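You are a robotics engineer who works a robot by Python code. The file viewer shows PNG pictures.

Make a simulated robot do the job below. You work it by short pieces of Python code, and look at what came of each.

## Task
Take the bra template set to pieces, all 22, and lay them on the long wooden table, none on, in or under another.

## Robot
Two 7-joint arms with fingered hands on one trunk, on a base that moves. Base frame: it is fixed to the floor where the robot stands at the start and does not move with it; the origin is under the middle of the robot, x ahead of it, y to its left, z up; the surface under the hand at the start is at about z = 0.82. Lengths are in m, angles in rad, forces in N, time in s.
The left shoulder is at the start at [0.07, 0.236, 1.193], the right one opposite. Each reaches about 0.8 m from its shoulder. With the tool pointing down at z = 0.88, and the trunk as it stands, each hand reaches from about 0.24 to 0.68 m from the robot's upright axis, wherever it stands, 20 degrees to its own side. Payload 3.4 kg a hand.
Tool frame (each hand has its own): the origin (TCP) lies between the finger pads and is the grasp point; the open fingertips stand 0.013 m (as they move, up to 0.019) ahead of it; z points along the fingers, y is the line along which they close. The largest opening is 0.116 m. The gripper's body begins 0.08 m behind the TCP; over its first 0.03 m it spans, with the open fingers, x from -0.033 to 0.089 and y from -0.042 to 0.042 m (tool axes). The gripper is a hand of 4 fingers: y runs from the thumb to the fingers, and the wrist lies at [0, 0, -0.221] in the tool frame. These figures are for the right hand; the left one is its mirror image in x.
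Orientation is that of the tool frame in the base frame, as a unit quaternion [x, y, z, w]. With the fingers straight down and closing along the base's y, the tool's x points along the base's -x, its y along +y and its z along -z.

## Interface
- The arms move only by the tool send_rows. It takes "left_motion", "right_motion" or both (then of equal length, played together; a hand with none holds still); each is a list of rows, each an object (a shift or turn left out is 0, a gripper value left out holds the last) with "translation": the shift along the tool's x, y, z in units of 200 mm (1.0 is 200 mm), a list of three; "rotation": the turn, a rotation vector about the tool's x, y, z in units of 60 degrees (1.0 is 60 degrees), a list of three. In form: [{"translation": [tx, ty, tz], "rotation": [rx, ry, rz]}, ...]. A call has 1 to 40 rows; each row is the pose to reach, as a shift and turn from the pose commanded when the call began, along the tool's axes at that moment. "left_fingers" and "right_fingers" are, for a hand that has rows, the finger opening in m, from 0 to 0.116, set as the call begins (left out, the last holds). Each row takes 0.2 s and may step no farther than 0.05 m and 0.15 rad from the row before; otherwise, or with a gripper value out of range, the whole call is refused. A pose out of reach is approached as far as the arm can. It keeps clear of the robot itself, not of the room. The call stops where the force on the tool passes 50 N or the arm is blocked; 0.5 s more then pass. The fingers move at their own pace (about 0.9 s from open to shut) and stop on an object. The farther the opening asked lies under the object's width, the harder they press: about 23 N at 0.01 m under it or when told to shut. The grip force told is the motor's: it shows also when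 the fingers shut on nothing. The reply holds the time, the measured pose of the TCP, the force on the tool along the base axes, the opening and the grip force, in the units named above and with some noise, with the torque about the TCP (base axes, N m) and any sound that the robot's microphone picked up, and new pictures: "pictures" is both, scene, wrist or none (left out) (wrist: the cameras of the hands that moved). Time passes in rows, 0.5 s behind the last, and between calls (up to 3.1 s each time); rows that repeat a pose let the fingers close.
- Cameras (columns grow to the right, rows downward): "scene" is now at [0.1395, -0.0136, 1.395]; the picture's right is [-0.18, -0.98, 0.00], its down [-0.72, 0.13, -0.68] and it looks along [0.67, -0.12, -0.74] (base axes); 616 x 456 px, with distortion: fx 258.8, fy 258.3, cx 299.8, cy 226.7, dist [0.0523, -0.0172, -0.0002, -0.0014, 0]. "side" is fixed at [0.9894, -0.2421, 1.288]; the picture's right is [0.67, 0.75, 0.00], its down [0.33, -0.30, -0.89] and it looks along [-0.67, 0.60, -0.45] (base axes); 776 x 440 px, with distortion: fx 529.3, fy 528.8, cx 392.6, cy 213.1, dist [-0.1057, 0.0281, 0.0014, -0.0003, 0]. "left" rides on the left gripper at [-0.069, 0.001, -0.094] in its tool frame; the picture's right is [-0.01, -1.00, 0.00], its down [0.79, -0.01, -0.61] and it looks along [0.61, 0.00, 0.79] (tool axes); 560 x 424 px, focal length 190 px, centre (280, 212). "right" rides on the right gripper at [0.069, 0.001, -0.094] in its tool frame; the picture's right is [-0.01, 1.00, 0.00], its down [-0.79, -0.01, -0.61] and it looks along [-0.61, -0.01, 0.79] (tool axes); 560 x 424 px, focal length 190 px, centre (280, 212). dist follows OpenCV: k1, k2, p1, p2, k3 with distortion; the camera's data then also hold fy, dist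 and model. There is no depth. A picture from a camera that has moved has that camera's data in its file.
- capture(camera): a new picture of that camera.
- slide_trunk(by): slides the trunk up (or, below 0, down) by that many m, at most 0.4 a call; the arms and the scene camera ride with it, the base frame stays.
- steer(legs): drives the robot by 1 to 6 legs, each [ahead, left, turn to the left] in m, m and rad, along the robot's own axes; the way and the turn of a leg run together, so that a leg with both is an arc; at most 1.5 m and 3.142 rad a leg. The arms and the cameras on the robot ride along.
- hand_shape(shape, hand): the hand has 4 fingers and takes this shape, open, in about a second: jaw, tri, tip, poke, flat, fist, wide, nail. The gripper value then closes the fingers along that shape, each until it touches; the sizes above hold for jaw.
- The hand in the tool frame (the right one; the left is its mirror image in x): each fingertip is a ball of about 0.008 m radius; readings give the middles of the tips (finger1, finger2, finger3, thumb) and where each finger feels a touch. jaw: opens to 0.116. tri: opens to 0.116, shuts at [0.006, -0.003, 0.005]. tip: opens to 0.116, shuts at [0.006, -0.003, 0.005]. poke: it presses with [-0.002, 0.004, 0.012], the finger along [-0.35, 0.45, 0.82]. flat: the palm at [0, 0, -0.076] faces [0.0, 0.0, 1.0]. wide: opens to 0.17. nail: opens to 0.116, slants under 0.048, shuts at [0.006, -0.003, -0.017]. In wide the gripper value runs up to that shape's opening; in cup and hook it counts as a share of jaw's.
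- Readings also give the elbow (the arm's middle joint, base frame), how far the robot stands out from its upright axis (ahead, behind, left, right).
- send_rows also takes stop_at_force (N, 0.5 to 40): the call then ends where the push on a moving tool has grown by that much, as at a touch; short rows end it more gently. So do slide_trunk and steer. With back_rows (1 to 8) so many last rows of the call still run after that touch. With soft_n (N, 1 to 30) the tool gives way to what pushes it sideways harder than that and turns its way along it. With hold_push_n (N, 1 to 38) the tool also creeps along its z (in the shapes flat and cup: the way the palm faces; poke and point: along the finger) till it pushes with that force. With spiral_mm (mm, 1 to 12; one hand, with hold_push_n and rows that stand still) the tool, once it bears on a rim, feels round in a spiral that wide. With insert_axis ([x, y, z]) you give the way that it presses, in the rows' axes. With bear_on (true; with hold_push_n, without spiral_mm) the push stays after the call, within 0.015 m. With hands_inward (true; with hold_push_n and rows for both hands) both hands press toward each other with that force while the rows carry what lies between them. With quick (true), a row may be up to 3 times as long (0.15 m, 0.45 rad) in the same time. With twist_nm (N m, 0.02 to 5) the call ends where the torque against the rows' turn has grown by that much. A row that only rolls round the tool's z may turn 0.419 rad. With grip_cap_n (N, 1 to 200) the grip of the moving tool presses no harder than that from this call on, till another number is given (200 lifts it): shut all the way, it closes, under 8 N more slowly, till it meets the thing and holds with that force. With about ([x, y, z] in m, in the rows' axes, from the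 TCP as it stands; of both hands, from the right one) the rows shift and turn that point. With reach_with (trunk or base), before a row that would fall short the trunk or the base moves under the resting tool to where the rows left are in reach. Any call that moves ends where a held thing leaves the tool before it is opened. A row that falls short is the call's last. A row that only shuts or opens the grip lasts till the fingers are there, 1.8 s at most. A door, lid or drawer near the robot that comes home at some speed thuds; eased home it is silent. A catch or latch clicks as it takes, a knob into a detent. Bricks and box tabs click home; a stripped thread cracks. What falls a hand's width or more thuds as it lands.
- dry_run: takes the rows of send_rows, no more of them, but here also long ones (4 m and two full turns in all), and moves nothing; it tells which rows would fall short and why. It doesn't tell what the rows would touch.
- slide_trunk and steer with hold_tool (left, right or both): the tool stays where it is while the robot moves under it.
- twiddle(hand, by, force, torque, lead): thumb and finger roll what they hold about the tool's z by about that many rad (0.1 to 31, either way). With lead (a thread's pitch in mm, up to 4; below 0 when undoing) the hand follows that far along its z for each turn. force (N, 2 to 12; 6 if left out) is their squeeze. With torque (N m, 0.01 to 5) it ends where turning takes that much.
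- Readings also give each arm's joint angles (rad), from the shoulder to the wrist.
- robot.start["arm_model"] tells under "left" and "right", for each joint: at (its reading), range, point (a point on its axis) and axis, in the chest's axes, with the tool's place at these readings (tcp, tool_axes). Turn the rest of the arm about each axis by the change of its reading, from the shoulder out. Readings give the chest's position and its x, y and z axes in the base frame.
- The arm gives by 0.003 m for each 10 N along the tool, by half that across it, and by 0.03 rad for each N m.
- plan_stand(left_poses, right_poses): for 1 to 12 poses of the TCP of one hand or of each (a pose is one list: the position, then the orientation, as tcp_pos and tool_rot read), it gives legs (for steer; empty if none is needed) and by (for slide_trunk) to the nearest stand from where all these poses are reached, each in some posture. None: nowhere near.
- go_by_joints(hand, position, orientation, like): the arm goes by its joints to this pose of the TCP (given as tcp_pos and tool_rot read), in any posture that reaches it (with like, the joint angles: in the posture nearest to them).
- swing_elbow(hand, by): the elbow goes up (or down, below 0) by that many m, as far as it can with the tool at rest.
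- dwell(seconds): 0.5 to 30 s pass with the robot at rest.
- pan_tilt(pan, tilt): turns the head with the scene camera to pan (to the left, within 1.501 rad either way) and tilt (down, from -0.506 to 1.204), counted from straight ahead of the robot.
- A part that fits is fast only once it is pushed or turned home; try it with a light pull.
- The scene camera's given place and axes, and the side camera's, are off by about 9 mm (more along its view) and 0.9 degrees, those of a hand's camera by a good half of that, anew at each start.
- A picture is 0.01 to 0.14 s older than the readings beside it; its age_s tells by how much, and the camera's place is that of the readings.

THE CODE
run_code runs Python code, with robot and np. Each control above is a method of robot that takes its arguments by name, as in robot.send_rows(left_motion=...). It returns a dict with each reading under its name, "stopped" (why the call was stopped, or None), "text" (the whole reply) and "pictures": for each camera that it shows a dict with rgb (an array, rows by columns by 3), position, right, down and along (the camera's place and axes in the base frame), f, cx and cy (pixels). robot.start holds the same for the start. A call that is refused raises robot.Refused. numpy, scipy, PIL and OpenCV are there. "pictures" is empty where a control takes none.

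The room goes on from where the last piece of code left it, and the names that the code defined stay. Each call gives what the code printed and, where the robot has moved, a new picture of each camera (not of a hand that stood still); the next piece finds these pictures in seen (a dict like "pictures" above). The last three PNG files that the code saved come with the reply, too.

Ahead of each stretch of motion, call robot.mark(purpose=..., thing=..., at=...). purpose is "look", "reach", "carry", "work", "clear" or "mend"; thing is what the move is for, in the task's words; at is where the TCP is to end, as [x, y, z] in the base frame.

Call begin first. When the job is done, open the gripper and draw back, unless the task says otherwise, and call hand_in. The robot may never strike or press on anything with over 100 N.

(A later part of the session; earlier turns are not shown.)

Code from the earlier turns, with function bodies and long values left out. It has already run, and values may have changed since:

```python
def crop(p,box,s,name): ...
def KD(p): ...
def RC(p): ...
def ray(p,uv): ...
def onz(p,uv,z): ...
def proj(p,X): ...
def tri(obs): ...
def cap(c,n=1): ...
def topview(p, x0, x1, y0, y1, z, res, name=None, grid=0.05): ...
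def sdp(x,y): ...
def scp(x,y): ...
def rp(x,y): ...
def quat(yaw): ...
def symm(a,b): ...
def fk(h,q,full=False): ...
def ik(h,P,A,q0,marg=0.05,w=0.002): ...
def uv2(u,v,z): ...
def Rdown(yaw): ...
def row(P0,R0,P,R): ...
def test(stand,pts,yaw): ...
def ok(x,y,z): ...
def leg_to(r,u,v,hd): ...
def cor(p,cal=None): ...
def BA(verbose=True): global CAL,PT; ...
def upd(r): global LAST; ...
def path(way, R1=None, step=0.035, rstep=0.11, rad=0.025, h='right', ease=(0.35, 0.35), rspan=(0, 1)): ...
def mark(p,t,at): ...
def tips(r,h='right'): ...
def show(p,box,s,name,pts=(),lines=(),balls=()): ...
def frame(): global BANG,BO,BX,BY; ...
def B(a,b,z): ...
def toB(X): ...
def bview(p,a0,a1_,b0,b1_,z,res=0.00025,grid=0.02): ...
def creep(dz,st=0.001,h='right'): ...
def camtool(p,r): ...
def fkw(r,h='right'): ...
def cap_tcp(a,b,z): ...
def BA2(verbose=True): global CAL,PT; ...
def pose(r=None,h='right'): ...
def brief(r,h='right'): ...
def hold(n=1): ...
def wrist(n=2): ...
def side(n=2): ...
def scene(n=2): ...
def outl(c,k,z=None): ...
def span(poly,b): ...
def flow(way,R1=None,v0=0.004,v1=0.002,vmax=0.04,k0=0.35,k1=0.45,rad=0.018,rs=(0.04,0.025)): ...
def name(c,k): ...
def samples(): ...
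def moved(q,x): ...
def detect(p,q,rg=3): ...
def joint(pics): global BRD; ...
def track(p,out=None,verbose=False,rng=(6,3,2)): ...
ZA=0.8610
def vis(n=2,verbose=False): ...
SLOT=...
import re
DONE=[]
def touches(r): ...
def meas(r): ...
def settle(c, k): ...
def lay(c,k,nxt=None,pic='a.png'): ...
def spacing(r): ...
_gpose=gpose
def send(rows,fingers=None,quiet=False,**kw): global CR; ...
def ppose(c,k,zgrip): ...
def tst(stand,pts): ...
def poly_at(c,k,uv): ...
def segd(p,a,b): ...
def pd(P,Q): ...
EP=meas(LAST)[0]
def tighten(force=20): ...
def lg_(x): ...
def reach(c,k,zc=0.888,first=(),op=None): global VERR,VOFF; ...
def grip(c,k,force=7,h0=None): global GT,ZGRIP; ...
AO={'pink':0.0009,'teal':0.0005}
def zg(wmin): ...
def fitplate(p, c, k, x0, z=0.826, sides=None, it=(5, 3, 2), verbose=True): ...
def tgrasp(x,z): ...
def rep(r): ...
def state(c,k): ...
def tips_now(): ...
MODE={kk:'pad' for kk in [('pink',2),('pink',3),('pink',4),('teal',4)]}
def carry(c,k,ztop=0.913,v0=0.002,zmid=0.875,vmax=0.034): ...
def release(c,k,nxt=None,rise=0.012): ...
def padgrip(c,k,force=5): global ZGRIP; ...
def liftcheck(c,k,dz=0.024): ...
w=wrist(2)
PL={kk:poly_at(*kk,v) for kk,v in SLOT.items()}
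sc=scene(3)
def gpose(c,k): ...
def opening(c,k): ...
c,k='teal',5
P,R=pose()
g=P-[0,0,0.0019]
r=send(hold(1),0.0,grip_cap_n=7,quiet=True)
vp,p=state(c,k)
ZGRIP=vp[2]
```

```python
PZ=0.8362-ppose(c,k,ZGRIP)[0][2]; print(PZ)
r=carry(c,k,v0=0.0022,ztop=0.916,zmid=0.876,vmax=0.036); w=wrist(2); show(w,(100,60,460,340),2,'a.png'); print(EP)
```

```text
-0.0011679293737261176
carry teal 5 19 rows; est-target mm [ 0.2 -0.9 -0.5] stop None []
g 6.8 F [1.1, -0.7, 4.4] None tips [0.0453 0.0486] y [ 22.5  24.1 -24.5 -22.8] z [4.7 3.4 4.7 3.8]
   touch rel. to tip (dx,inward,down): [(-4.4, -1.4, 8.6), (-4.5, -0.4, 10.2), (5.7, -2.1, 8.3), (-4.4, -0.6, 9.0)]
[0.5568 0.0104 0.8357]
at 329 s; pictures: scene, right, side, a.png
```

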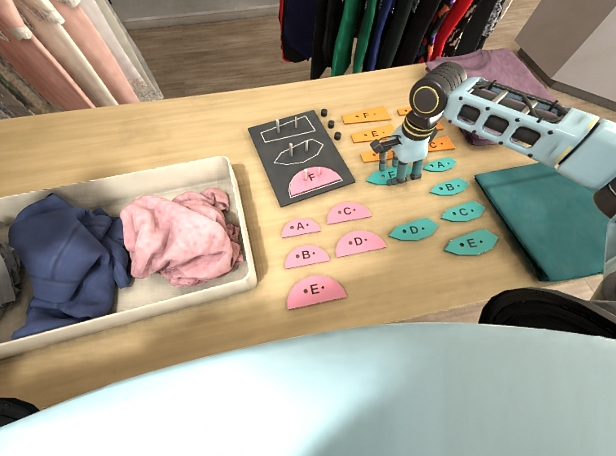

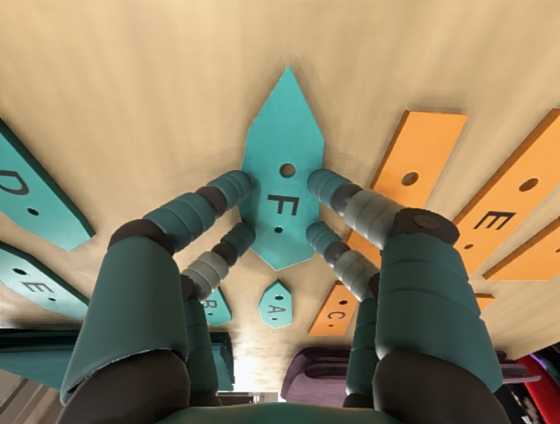

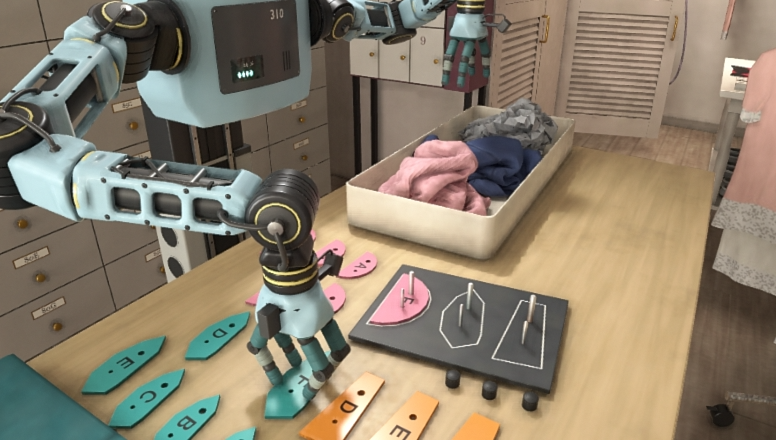

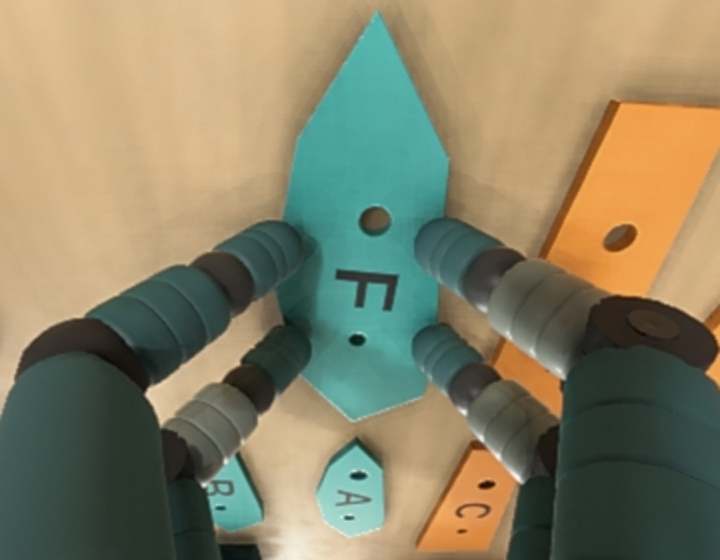

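```python
def release(c,k,o,rise=0.012):
    P,R=pose(); mark('clear',name(c,k),P+[0,0,rise])
    rows=[row(P,R,P+[0,0,z],R) for z in (0.0005,0.0015,0.005,rise)]
    r=send(rows,o,quiet=True); DONE.append((c,k)); print('released',c,k,'F',r['right_ft_force'],'w',r['right_width'],r.get('right_touch'),r['stopped'],re.findall('heard.*',r['text']))
    w=wrist(2); show(w,(100,40,460,340),2,'c.png')
release(c,k,0.047)
def gpose(c,k):
    t,d,m,w1,w2=_gpose(c,k); t=t+AO.get(c,0)*BX; t[2]=ZA-0.005*k+0.0086; return t,d,m,w1,w2
c,k='pink',5
p=reach(c,k,zc=0.912); vp,p=state(c,k)
```

```text
released teal 5 F [0.4, 0.5, 0.1] w 0.0471 None None []
reach pink 5 14 rows; err mm [ 0.5  0.3 -0.1] yaw err 0.1 n 185 res 0.18 F [0.4, -0.9, 2.8] touch [None, None, [-0.0181, -0.0403, 0.013], [0.0164, -0.0337, 0.0115]] voff [0.4 0.2 0.5] tips [[35.8, 4.8], [36.2, 4.3], [-35.5, 4.8], [-35.7, 5.0]]
g 0.1 F [0.4, -0.9, 2.8] None tips [0.0715 0.0717] y [ 35.8  36.2 -35.5 -35.7] z [4.8 4.3 4.8 5. ]
   touch rel. to tip (dx,inward,down): [None, None, (0.9, -4.8, 8.2), (-2.7, 2.0, 6.5)]
   a,b err [0.5 0.3] h [3.6 4.1 3.6 3.4] TCP-top 8.4 widths [0.0565 0.0565]
at 336 s; pictures: scene, right, side, c.png, b.png
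```

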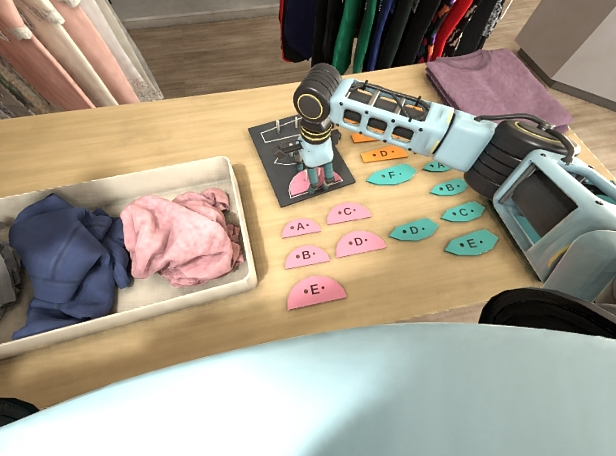

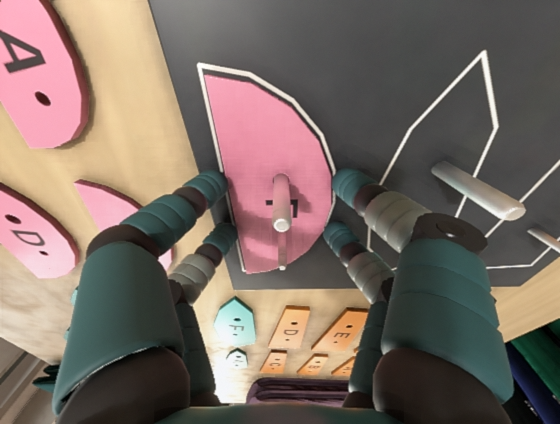

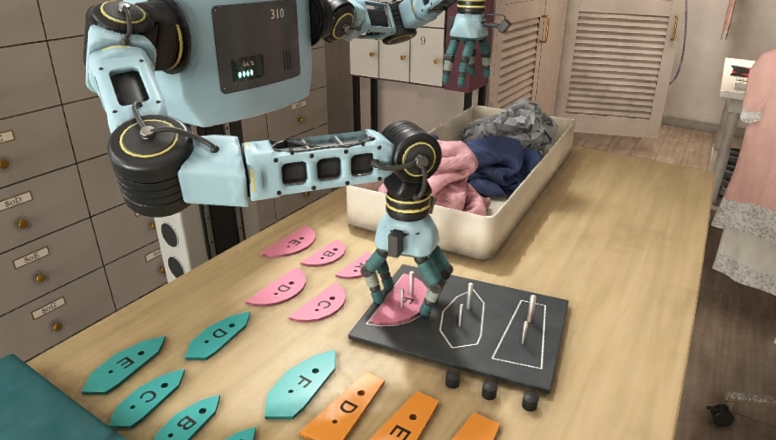

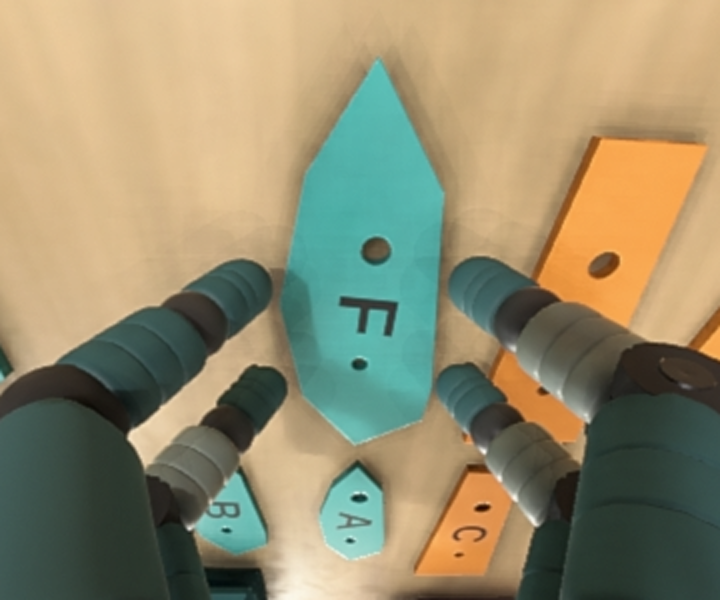

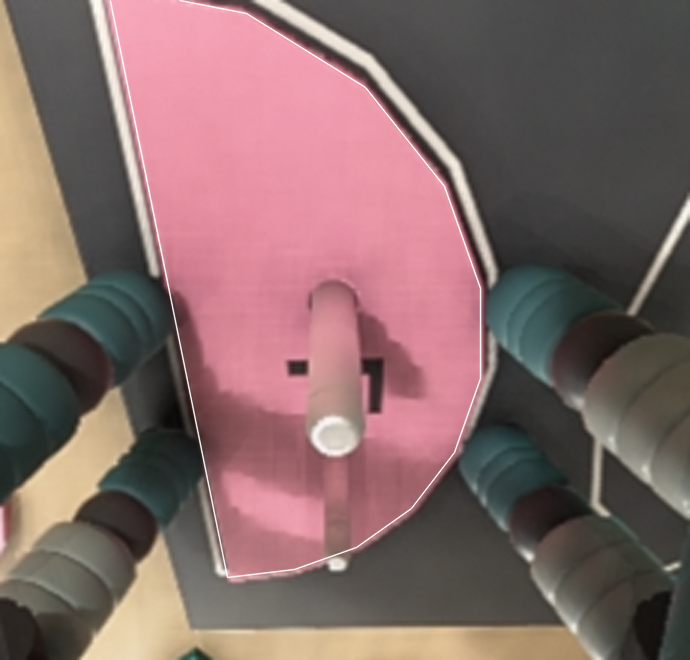

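```python
P,R=pose(); g=P+[0,0,0.001]-0.0003*BX
r=send([row(P,R,g,R)]*6,0.0,grip_cap_n=7,quiet=True); print(r['time'],r['right_width']); vp,p=state(c,k); ZGRIP=vp[2]
show(p,(190,100,380,290),4,'g.png',lines=[outl(c,k)]); print(tips_now().tolist())
```

```text
337.2 0.0412
g 7.0 F [0.0, -0.3, 5.2] [0.14, -0.08, 3.94] tips [0.0545 0.0538] y [ 27.3  26.9 -26.9 -27.2] z [4.  4.6 4.6 3.9]
   touch rel. to tip (dx,inward,down): [(-4.3, -1.8, 7.5), (3.8, -2.3, 7.7), (3.3, -1.9, 7.4), (2.6, -1.2, 8.6)]
   a,b err [0.4 0.7] h [7.5 6.9 6.9 7.6] TCP-top 11.5 widths [0.0565 0.0565]
[[18.1, 25.6, 4.5], [-19.5, 25.6, 4.5], [-19.8, -27.7, 4.5], [18.2, -28.5, 4.5]]
at 337 s; pictures: scene, right, side, g.png
```

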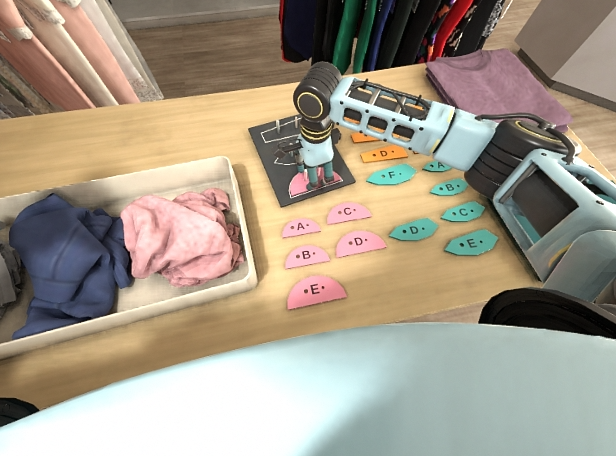

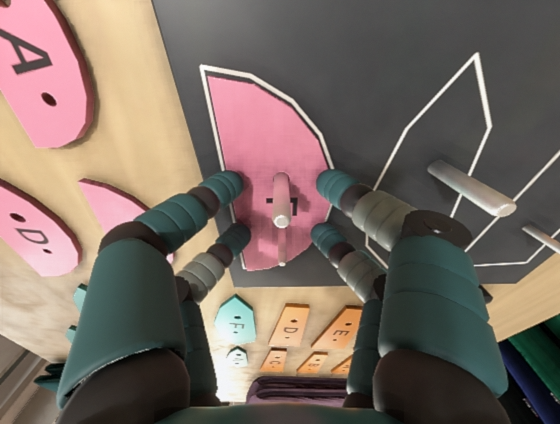

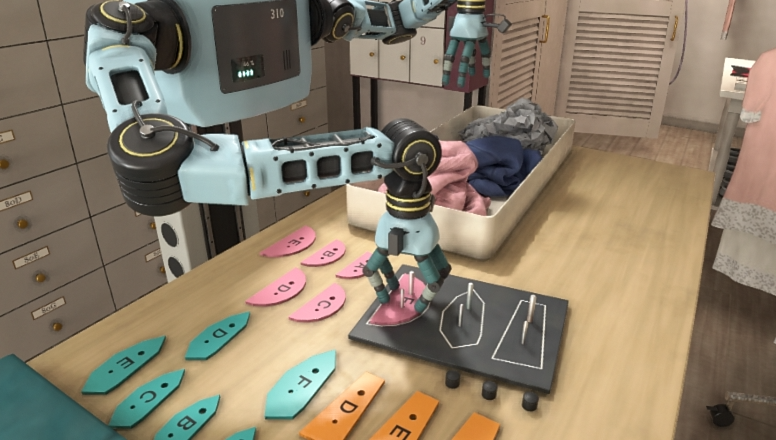

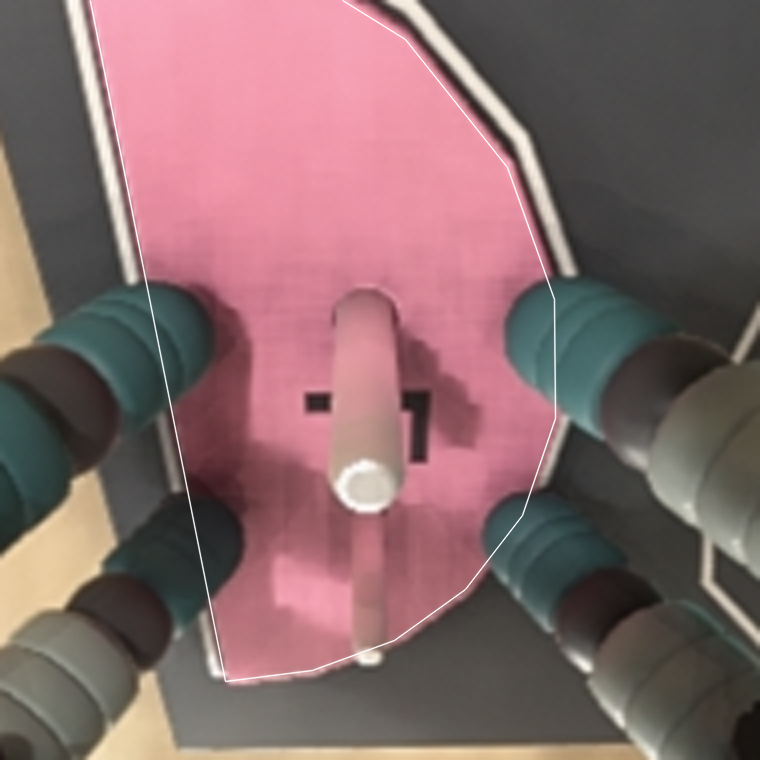

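```python
PZ=0.8365-ppose(c,k,ZGRIP)[0][2]; print(PZ)
r=carry(c,k,v0=0.0022,ztop=0.916,zmid=0.876,vmax=0.036); w=wrist(2); show(w,(100,40,460,340),2,'a.png'); print(EP)
```

```text
-0.0010250118921372176
carry pink 5 19 rows; est-target mm [-0.5 -0.5  0.4] stop None []
g 7.1 F [-0.7, 0.1, 1.4] None tips [0.0545 0.0538] y [ 27.3  26.9 -26.9 -27.2] z [4.  4.6 4.6 3.9]
   touch rel. to tip (dx,inward,down): [(-5.4, -1.3, 9.3), (4.3, -2.8, 8.0), (-1.7, -2.3, 8.3), (2.3, -2.5, 9.1)]
[ 0.4814 -0.0056  0.8369]
at 341 s; pictures: scene, right, side, a.png
```

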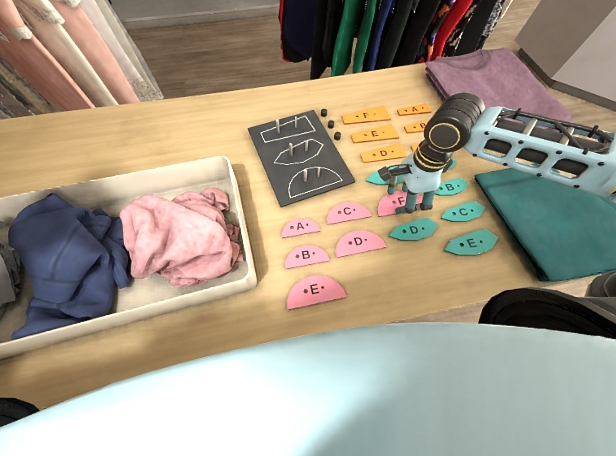

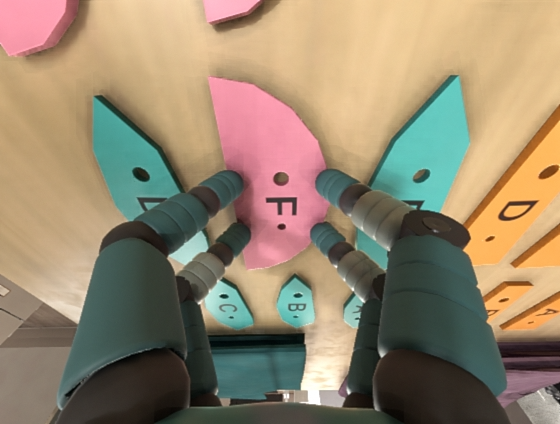

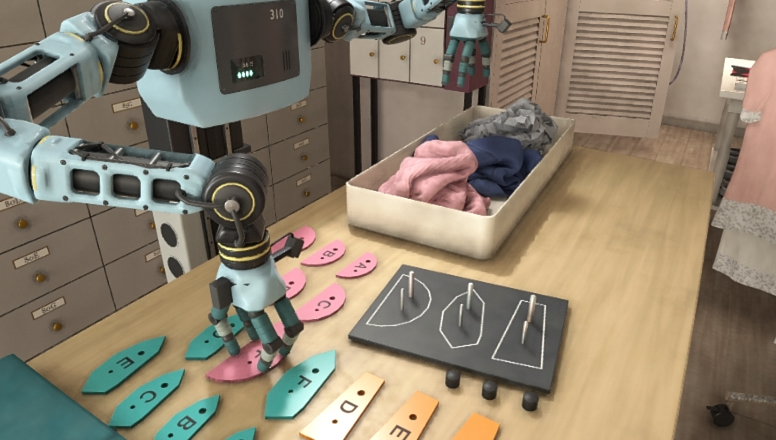

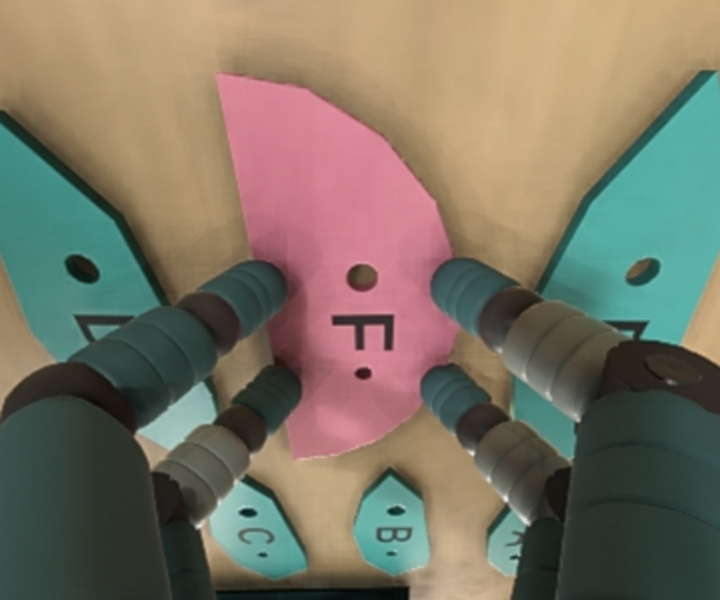

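```python
release(c,k,0.052)
P,R=pose(); g=uv2(-0.30,0.33,1.03); mark('clear','bra template set',g)
rows=flow([[P[0],P[1],0.93],g],R,v0=0.012,k0=0.5,v1=0.006,k1=0.5,rad=0.04)
dr=robot.dry_run(right_motion=rows)['text']; assert 'short' not in dr,dr
r=send(rows,0.116,grip_cap_n=200,quiet=True); brief(r)
sc=scene(5); sd=side(5)
show(sc,(225,85,535,330),3.6,'a.png'); show(sd,(60,200,620,440),2.2,'b.png')
im=topview(cor(sc),0.17,0.88,-0.28,0.46,0.826,0.0007,'c.png',grid=0)
```

```text
released pink 5 F [0.0, 0.0, 0.2] w 0.052 None None []
t346.1 est [ 0.3949 -0.2063  1.0292] B [-0.3882 -0.3205] yaw -75.1 tilt [ 0.003 -0.002] F [-1.2, -0.2, -0.1] w 0.1158 g 0.1 stop None
at 346 s; pictures: scene, right, side, a.png, b.png, c.png
```

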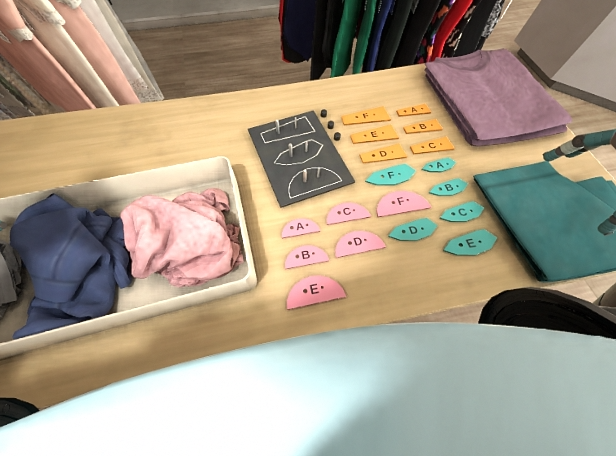

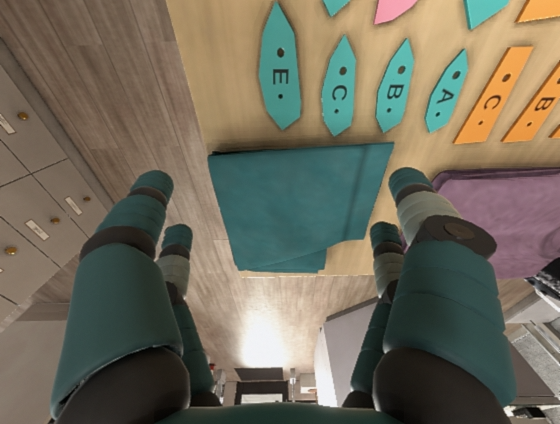

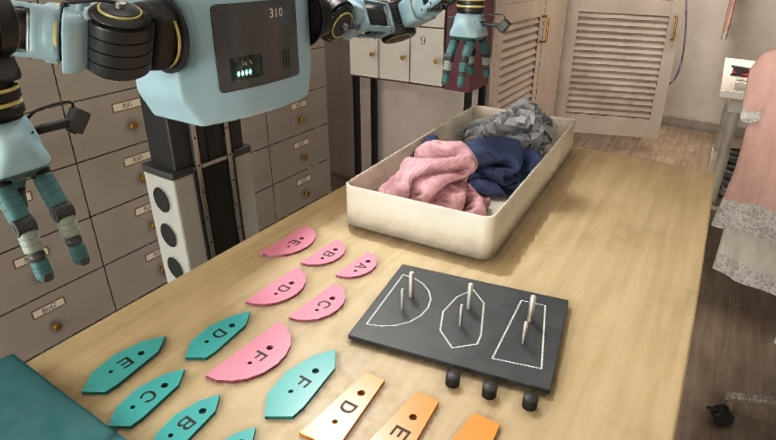

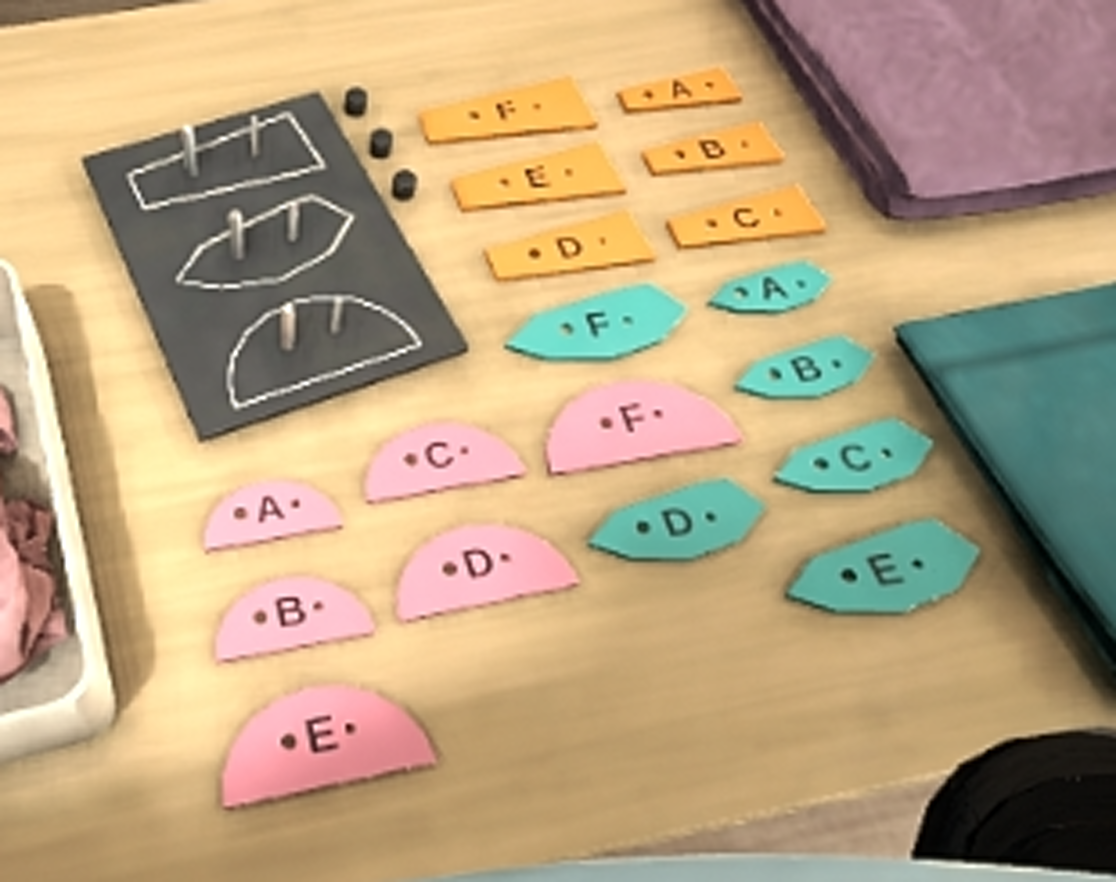

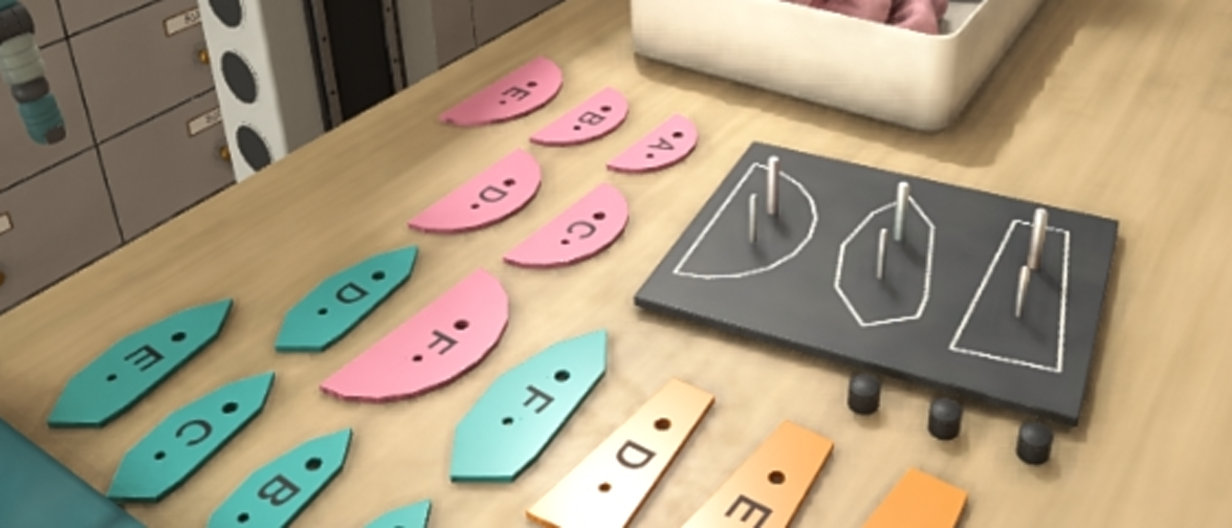

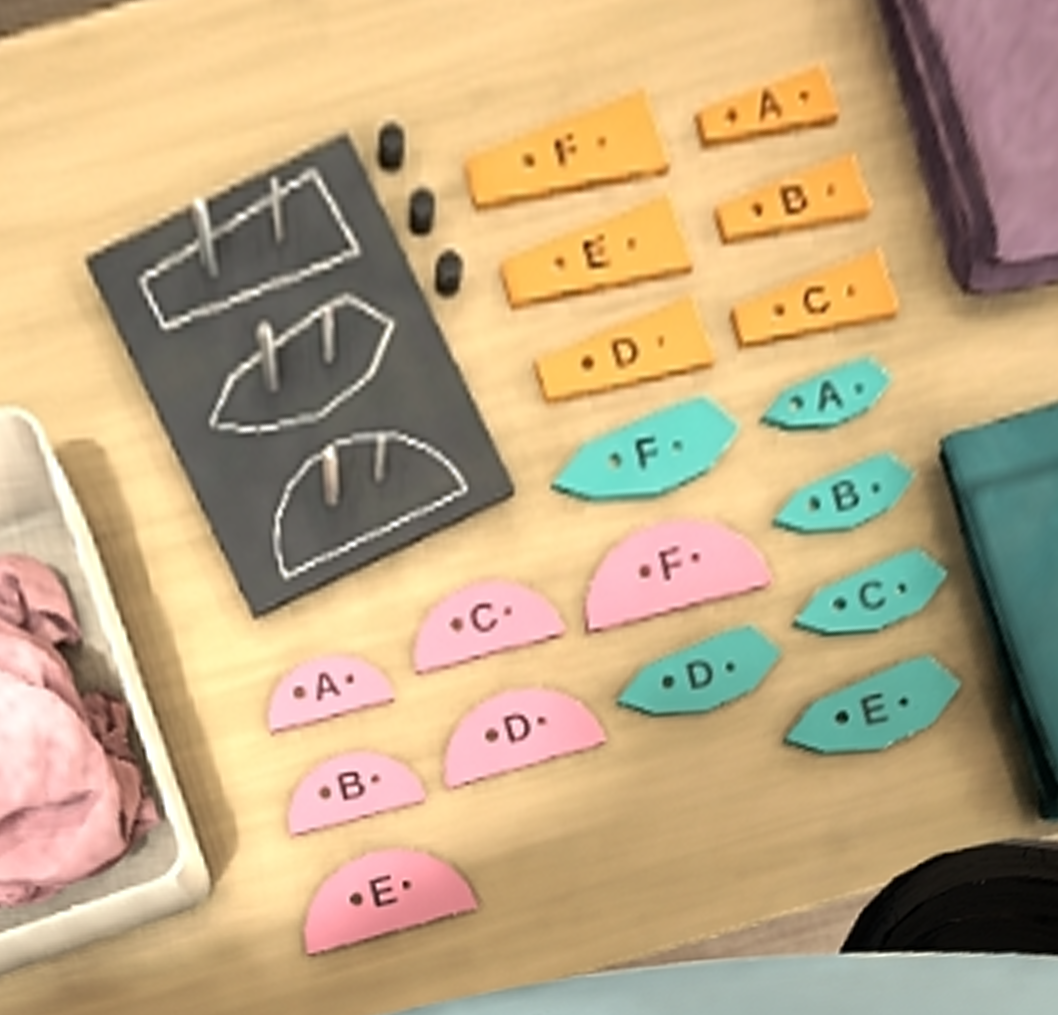

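Request:
hand_in()

```text
Handed in.
```

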